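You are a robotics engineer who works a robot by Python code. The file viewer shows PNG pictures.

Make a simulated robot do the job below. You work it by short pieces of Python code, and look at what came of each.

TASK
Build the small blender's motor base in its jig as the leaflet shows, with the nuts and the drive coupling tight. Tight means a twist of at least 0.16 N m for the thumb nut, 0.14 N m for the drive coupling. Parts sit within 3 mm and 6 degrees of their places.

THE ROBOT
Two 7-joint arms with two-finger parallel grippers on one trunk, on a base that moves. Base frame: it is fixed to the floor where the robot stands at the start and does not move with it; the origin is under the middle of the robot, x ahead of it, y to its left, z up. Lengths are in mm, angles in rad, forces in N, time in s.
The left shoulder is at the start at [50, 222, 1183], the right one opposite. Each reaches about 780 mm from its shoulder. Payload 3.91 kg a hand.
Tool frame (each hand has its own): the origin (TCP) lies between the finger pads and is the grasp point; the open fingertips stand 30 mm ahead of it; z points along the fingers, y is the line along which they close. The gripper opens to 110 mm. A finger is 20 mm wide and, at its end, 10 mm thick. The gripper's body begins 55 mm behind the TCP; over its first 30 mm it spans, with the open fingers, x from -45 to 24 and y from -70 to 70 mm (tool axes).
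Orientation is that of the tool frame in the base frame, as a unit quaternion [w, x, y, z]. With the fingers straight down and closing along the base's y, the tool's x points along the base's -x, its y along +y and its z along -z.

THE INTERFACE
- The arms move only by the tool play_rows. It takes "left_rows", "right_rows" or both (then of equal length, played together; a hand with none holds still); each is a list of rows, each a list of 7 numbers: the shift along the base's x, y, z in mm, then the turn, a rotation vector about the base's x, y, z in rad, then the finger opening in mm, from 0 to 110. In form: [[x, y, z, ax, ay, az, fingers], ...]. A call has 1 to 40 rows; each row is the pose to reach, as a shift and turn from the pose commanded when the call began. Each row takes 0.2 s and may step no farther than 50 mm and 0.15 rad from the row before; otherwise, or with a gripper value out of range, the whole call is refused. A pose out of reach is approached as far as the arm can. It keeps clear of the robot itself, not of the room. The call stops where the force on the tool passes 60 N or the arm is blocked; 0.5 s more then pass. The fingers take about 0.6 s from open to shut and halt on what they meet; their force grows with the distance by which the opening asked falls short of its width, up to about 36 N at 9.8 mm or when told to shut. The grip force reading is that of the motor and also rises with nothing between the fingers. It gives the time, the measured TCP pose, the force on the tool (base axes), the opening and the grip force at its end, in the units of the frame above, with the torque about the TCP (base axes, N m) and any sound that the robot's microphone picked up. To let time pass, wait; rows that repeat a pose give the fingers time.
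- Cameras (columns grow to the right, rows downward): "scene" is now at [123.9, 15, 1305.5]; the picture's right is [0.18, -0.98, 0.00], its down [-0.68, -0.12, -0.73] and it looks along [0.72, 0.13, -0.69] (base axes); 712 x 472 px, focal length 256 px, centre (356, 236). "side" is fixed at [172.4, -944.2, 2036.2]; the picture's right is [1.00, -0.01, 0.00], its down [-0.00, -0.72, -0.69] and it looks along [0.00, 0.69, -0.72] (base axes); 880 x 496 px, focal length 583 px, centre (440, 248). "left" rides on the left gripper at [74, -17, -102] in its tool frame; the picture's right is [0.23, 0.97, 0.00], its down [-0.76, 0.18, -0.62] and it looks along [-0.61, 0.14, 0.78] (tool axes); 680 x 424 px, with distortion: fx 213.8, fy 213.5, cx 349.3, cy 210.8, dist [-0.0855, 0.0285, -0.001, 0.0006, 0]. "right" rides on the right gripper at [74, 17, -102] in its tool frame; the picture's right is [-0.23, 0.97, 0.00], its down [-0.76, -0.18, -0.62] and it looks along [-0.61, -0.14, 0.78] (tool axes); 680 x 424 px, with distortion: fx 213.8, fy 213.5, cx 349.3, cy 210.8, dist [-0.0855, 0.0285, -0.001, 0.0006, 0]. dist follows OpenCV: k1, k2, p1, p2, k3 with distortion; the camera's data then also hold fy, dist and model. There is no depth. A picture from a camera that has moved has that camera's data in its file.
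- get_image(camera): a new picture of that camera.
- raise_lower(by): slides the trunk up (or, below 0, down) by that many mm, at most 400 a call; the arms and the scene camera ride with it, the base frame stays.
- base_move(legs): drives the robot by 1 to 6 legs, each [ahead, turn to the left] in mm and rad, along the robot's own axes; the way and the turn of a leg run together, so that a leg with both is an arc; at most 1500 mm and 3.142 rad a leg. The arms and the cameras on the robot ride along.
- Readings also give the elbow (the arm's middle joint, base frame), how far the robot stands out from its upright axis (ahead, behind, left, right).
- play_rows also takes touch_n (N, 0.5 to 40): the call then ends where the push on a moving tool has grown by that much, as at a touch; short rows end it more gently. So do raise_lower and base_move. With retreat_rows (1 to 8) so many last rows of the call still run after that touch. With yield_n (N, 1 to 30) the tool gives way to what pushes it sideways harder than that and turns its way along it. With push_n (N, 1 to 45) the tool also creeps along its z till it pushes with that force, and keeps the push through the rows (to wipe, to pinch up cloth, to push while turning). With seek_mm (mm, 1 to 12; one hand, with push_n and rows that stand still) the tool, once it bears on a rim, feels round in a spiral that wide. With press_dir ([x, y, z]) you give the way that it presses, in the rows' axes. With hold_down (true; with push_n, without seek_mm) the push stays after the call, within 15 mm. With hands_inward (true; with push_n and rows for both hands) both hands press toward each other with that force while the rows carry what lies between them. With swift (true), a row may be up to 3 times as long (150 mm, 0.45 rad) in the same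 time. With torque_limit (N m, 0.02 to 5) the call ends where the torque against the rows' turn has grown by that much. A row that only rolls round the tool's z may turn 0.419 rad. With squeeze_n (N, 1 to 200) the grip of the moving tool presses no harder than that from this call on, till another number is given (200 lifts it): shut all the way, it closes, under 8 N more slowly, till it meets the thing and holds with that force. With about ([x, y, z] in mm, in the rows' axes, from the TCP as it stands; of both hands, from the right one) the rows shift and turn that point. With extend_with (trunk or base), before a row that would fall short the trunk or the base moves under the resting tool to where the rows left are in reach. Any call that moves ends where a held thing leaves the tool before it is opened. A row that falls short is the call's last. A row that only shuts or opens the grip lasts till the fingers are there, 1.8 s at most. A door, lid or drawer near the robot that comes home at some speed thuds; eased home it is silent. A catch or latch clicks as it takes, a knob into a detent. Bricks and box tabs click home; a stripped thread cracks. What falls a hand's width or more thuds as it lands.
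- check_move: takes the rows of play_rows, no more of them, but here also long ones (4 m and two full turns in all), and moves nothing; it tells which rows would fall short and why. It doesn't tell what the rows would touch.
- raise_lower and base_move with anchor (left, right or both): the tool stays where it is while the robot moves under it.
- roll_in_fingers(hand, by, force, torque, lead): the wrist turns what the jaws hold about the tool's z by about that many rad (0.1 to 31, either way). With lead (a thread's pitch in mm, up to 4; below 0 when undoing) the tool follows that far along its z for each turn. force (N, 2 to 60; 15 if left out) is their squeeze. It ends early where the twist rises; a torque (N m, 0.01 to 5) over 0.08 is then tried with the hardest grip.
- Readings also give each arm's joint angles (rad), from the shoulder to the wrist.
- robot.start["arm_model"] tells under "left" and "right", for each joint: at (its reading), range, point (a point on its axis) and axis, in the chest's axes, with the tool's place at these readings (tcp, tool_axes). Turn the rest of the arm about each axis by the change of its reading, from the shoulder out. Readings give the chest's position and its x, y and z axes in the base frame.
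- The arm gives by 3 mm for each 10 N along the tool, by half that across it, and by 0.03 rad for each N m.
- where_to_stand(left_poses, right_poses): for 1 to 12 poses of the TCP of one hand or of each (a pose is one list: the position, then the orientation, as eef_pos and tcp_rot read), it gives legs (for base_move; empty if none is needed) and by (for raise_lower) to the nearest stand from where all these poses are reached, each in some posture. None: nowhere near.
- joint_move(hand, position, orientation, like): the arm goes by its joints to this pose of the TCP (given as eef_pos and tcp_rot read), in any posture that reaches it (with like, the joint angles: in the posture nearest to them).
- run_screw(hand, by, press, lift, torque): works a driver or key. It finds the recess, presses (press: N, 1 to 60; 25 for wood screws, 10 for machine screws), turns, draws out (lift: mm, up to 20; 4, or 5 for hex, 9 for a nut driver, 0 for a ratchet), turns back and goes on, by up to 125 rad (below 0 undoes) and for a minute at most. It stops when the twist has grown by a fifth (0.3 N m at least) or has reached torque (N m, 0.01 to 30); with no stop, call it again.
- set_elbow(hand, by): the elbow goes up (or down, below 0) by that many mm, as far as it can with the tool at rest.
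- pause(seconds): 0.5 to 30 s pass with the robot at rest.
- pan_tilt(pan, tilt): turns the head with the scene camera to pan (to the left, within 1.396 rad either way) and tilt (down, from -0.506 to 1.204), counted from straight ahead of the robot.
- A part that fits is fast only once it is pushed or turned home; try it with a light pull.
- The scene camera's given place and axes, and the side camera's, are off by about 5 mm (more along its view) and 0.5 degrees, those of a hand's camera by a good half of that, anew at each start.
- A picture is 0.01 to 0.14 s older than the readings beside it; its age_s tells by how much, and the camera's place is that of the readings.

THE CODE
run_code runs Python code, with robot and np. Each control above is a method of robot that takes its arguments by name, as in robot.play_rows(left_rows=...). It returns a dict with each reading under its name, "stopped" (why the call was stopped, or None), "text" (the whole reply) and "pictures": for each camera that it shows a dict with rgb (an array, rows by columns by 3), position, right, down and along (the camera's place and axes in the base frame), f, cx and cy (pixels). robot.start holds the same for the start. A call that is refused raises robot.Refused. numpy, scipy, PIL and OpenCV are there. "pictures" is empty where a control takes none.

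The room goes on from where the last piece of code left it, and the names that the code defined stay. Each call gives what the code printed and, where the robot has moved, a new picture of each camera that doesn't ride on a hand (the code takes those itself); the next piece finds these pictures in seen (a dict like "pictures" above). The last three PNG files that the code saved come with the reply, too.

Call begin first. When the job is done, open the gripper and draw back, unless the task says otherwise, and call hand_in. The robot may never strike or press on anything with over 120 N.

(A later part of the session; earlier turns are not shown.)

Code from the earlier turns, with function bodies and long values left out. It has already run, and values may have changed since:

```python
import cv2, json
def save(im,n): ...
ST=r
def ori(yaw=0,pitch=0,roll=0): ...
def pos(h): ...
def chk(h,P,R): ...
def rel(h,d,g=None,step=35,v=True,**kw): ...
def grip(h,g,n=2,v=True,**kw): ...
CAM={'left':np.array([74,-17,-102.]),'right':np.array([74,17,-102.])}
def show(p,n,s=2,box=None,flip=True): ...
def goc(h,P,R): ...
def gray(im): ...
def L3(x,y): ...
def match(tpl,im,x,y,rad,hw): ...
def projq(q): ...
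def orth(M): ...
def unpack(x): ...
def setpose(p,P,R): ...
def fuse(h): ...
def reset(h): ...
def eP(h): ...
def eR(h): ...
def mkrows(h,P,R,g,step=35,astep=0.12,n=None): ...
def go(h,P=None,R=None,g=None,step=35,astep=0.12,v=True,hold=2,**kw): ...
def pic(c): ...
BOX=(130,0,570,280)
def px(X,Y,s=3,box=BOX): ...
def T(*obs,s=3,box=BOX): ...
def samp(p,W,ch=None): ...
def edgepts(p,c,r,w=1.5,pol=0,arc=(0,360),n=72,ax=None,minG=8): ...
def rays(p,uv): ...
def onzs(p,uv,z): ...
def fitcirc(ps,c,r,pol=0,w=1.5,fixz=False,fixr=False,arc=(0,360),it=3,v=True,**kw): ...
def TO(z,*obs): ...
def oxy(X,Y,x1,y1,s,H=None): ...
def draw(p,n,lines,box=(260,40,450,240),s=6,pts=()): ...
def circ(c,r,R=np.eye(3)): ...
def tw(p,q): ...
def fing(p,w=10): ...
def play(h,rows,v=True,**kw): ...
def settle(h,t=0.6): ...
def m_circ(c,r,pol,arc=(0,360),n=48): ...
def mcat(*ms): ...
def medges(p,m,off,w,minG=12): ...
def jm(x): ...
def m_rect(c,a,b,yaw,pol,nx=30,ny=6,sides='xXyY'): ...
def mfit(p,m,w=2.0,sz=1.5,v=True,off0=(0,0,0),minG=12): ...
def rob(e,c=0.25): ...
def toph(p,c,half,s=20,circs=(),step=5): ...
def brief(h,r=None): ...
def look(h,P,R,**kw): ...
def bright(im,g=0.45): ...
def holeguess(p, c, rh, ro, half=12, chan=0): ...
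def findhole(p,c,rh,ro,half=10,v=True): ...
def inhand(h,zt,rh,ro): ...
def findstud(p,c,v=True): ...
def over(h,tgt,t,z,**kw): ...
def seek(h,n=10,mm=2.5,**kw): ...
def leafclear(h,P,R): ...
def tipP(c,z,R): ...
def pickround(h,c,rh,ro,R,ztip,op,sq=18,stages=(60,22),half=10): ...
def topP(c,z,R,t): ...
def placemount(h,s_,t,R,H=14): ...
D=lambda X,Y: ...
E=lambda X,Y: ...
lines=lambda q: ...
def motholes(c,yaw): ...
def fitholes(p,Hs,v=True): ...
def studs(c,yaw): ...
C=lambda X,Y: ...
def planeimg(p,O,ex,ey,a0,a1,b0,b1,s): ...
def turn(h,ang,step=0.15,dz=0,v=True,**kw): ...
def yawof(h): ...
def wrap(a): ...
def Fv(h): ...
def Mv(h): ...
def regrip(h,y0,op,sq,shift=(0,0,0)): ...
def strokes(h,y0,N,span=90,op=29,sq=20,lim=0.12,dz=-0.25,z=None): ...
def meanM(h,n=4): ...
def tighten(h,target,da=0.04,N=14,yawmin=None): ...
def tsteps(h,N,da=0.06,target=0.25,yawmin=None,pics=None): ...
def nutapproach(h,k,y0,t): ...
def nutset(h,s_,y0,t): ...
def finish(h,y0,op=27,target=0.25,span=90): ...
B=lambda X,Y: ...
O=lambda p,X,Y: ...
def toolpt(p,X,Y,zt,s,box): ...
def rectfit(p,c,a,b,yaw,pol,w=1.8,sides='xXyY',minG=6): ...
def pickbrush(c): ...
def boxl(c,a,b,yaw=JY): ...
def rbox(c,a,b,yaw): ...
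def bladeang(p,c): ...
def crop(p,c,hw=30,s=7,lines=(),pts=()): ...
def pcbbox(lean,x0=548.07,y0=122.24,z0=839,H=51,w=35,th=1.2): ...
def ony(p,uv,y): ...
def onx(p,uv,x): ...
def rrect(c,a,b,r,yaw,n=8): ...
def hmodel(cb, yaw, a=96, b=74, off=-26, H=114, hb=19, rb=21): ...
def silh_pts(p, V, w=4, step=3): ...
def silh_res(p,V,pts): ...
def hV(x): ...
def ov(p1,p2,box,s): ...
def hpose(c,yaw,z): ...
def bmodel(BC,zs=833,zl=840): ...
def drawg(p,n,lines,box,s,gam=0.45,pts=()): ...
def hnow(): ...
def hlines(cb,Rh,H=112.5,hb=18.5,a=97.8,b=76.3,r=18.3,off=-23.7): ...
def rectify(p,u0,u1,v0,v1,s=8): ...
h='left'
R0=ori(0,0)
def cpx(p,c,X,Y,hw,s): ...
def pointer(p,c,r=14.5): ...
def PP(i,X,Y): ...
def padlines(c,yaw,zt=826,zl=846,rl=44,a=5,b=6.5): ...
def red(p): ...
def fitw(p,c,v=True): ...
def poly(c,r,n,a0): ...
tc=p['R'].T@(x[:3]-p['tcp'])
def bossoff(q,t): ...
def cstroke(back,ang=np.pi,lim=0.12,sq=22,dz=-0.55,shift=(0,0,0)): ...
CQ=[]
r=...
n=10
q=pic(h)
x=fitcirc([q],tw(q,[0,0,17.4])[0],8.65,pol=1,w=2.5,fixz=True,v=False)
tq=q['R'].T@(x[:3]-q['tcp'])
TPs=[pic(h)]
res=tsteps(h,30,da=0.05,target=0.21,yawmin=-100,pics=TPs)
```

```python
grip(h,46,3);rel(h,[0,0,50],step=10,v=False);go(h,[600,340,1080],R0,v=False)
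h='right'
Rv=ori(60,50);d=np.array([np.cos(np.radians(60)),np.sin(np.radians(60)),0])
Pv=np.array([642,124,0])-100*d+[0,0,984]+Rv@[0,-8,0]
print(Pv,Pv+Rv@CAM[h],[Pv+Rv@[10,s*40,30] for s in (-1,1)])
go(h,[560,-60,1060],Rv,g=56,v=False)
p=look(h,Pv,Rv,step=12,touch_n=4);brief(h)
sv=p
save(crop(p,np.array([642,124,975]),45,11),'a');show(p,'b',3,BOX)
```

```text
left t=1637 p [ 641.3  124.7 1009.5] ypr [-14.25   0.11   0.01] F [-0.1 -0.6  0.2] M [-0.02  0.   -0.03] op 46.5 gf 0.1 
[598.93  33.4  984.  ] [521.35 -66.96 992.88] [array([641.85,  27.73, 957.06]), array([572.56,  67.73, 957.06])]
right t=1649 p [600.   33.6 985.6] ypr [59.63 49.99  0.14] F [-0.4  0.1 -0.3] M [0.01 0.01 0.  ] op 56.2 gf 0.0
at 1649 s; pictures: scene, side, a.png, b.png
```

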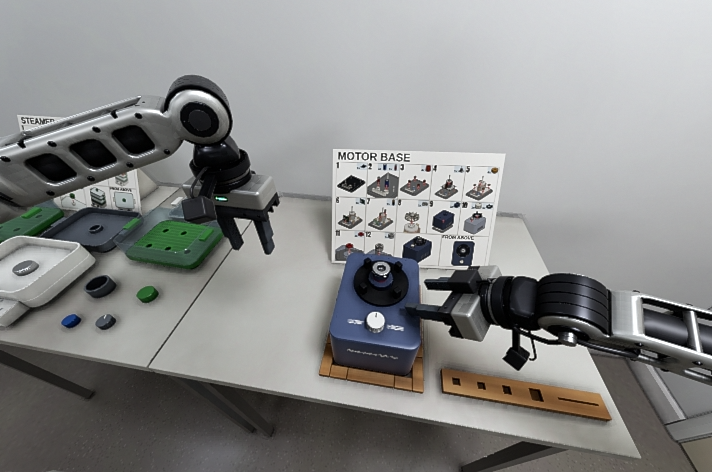

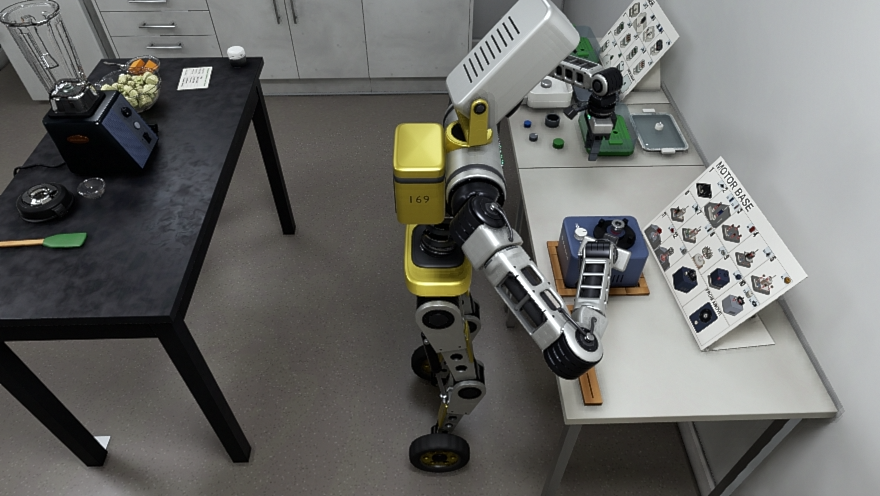

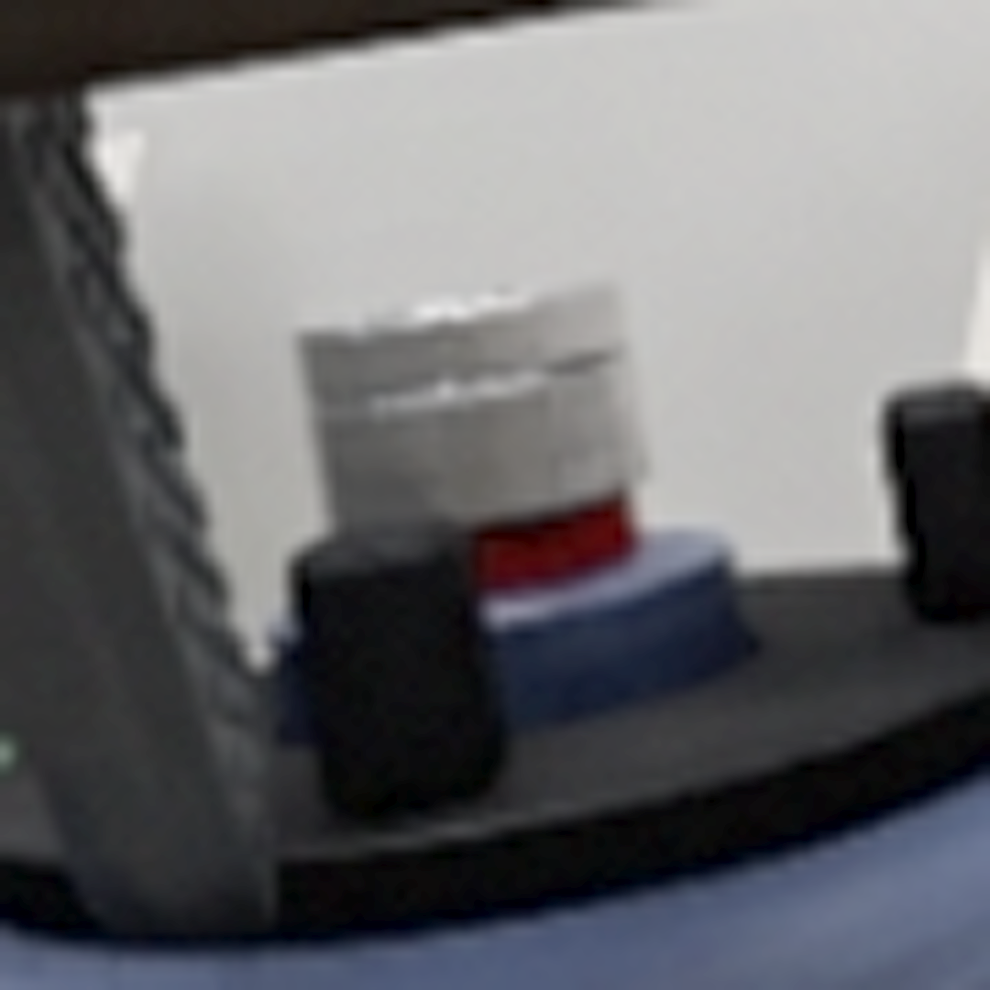

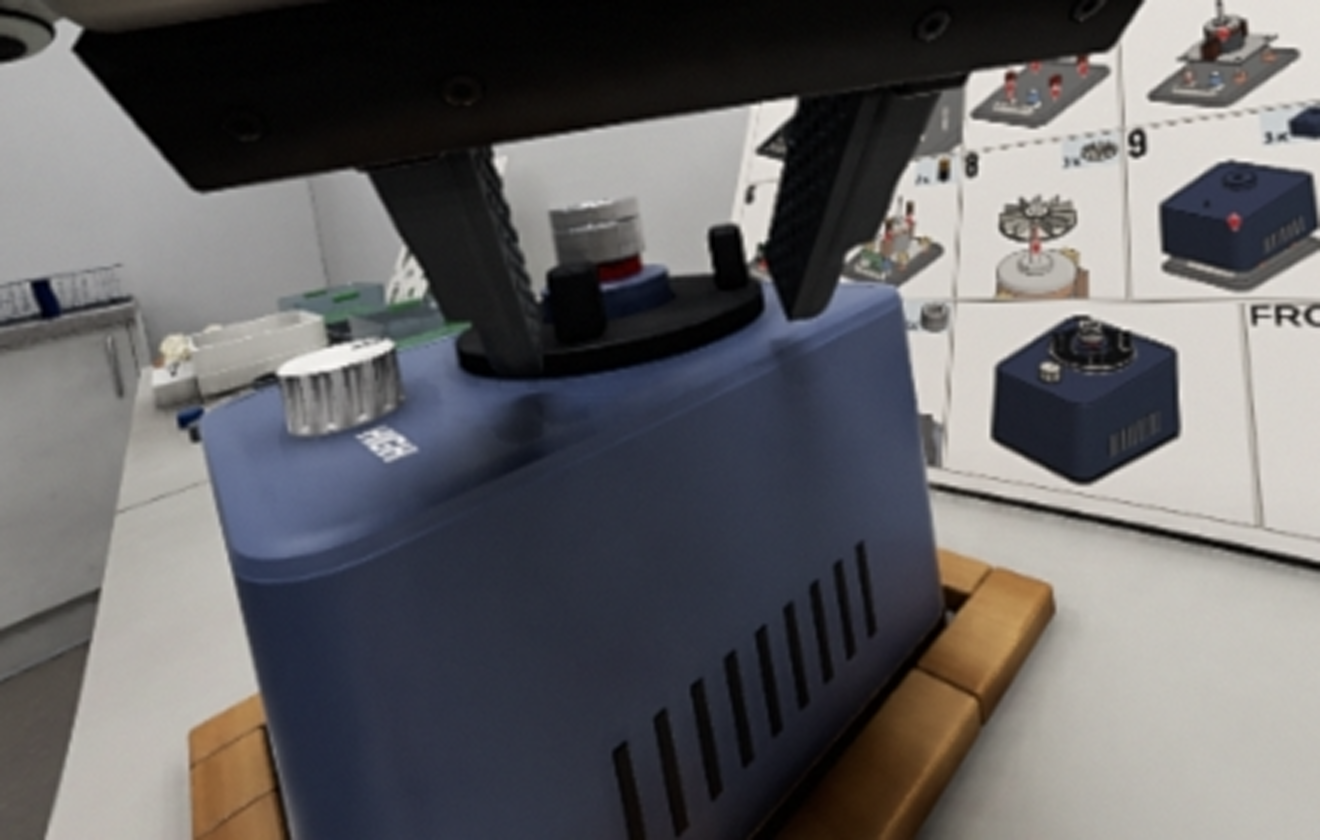

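```python
go('right',Pv+[-25,-70,70],Rv,v=False);go('right',[540,-170,1060],ori(0,0),g=80,v=False)
h='left'
Rs=ori(-90,55);Ps=np.array([635,243,973.])
print(Ps+Rs@CAM[h],Ps+Rs@[10,0,30],Ps+Rs@[-45,0,-62],chk(h,Ps,Rs))
go(h,[620,300,1060],ori(-60,30),g=70,v=False);go(h,Ps+[0,20,50],Rs,v=False)
p=look(h,Ps,Rs,step=10,touch_n=4);brief(h)
save(crop(p,np.array([642,124,975]),32,15),'a');show(p,'b',3,BOX);lv=p
```

```text
[618.   369.   970.89] [635.   224.16 947.6 ] [ 635.    267.98 1045.42] every row is in reach
left t=1661 p [634.4 243.9 972.3] ypr [-90.19  54.62   0.19] F [-0.1  1.   0.6] M [ 0.03 -0.01  0.03] op 70.4 gf 0.2
at 1661 s; pictures: scene, side, a.png, b.png
```

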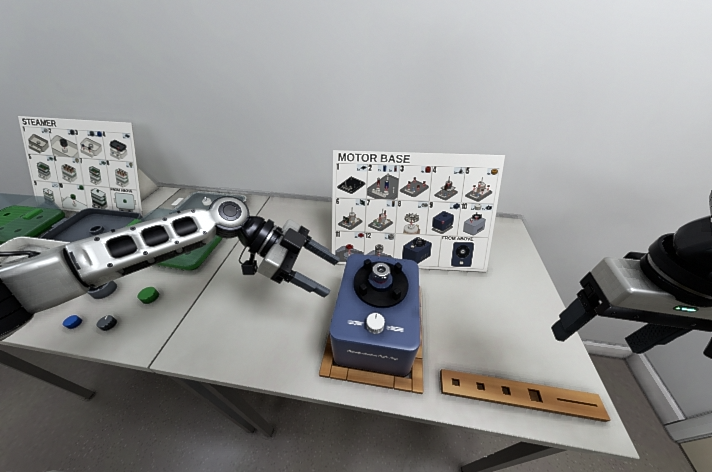

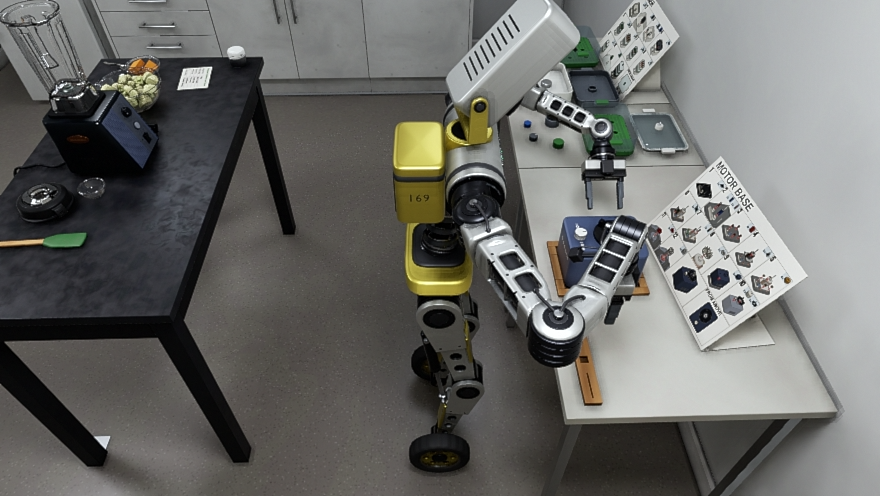

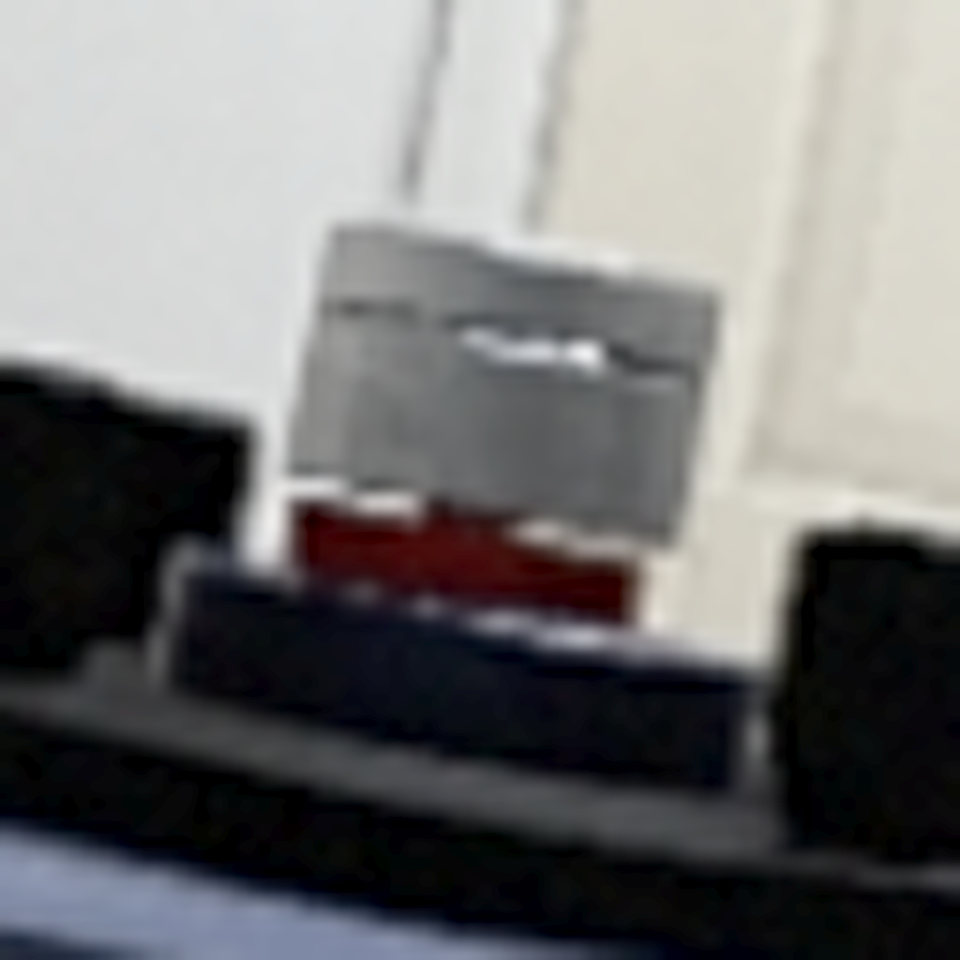

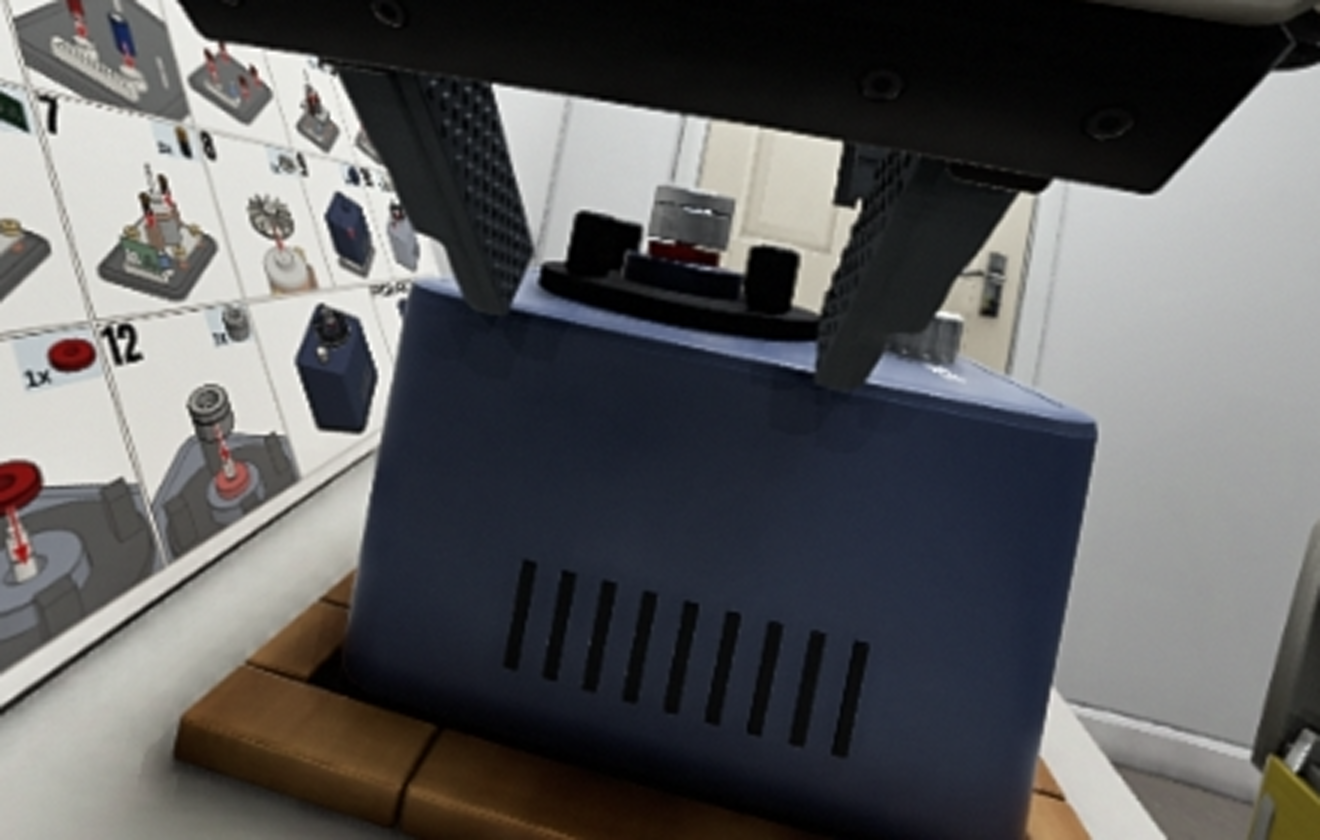

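```python
go(h,Ps+[0,40,90],Rs,v=False);go(h,[620,260,1090],R0,g=110,v=False)
p=look(h,[650,138,1095],R0)
xb=fitcirc([p],[641.8,124,966],22.7,pol=-1,w=2.5,fixz=True,arc=(100,260))
x=fitcirc([p],[551.7,122.4,965.5],14.8,pol=-1,w=3,fixz=True);print('pointer',pointer(p,x[:3]),'housing',np.degrees(np.arctan2(xb[1]-x[1],xb[0]-x[0])))
xo=fitcirc([p],[641.8,123.5,953.5],54,pol=1,w=2.5,fixz=True,arc=(-100,100));print('pad off',xo[:2]-xb[:2])
draw(p,'a',[],(220,0,480,200),5)
go(h,[560,330,1110],R0,v=False);go(h,[500,400,1110],R0,g=100,v=False);go('right',[500,-200,1110],ori(0,0),g=100,v=False)
brief('left');brief('right')
s=pic('side');s0=robot.start['pictures']['side']
save(np.vstack([cv2.resize(q['rgb'][0:440,480:880],None,fx=1,fy=1) for q in (s0,)] ),'b')
save(np.hstack([cv2.resize(q['rgb'][0:440,490:850],None,fx=2,fy=2,interpolation=cv2.INTER_CUBIC) for q in (s0,s)]),'b')
```

```text
circ [640.76 124.76 966.    22.58] n [72] mad 0.10
circ [551.75 123.73 965.5   14.91] n [51] mad 0.09
pointer (np.float64(-166.60411888488966), np.float64(105.50856069053883), np.float64(9.289873578584936)) housing 0.6630695930260121
circ [640.63 123.72 953.5   54.09] n [60] mad 0.11
pad off [-0.13 -1.04]
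left t=1672 p [ 501.4  397.1 1108.1] ypr [ 0.   -0.11  0.  ] F [ 0.5  0.7 -0.1] M [-0.01 -0.03  0.  ] op 100.2 gf 0.2 
right t=1672 p [ 498.  -199.1 1109.7] ypr [ 0.11 -0.11  0.11] F [ 0.1 -0.1  0.3] M [0.01 0.02 0.01] op 100.7 gf 0.1
at 1672 s; pictures: scene, side, a.png, b.png
```

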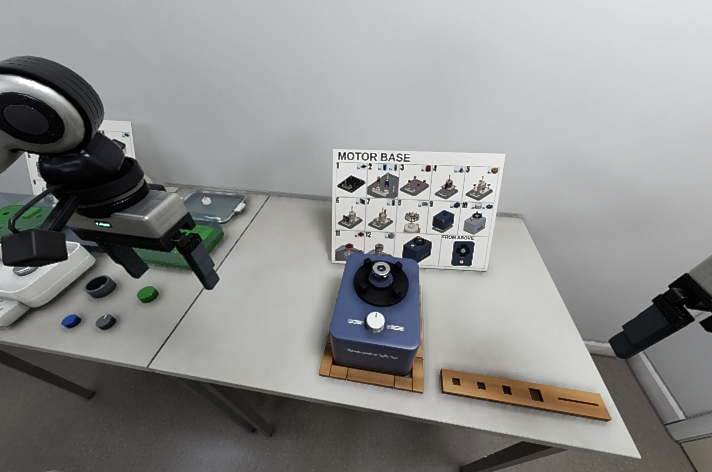

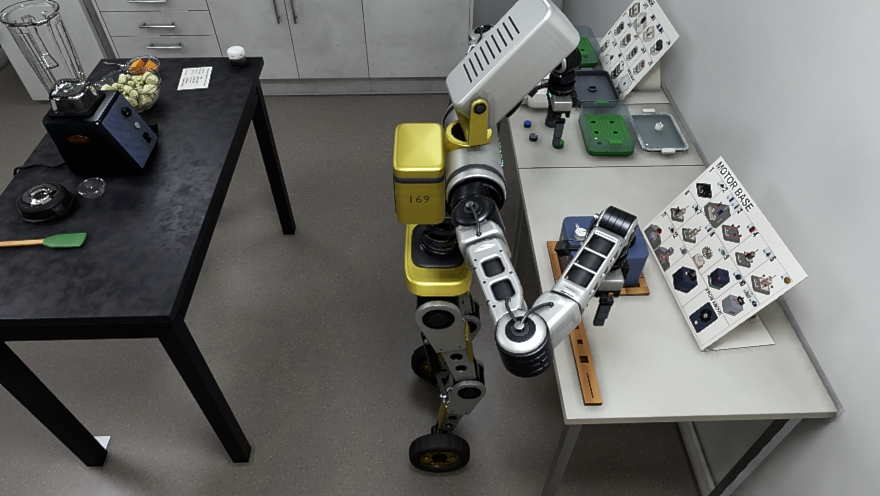

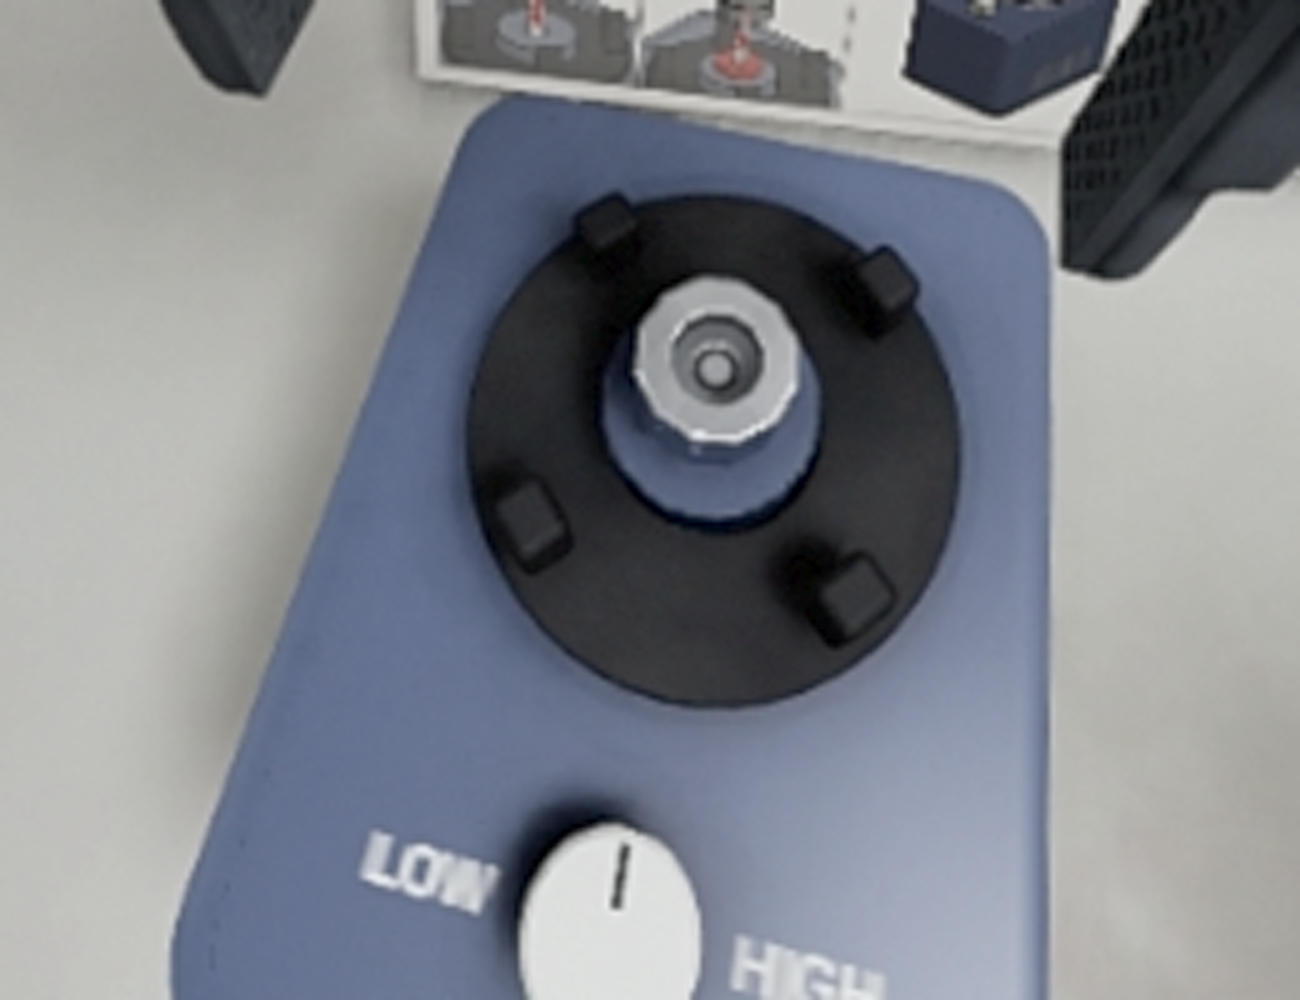

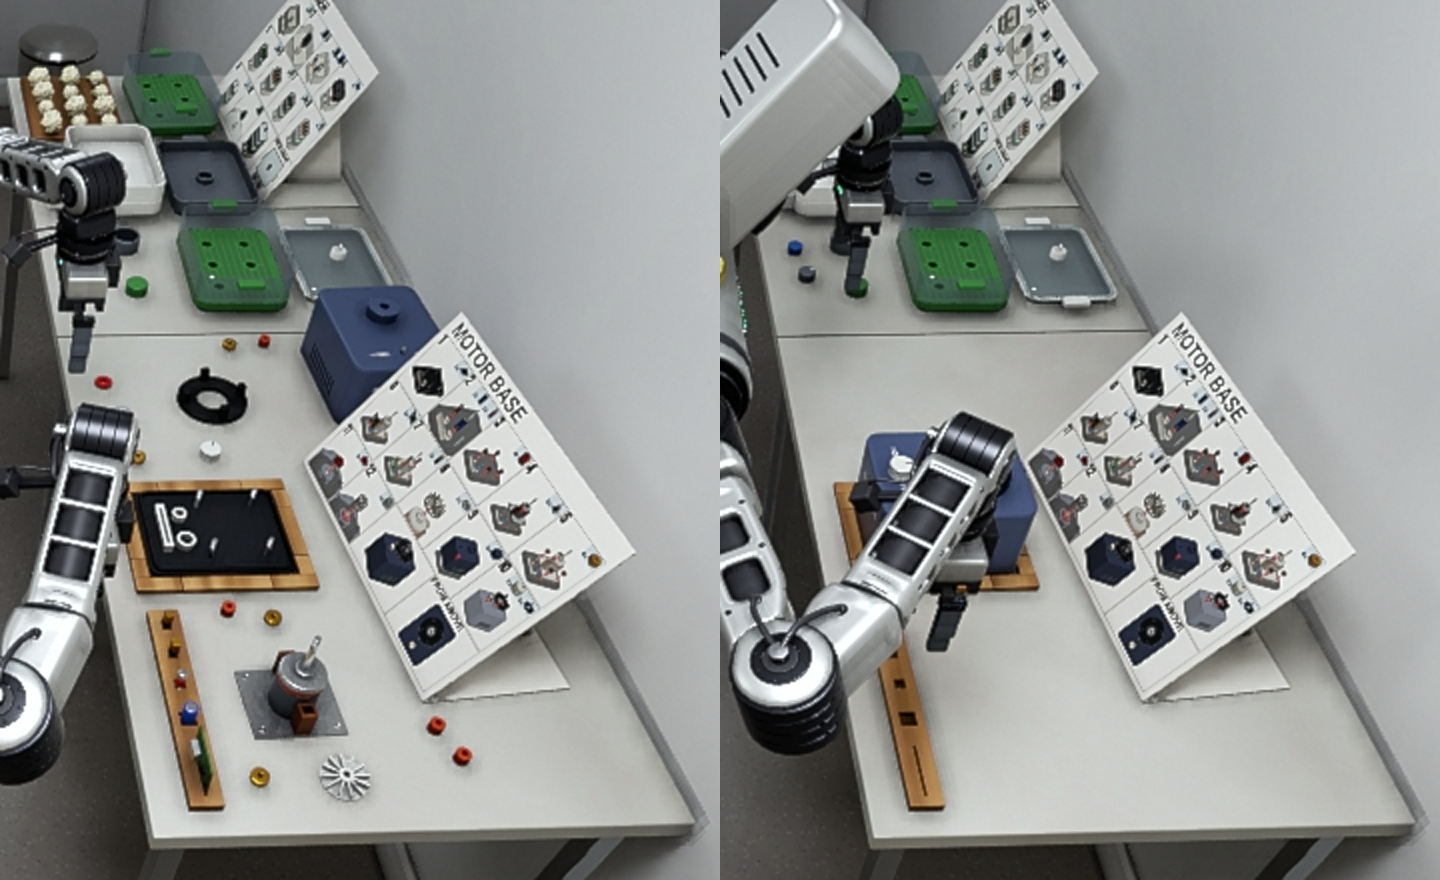

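Request:
hand_in()

```text
Handed in.
```

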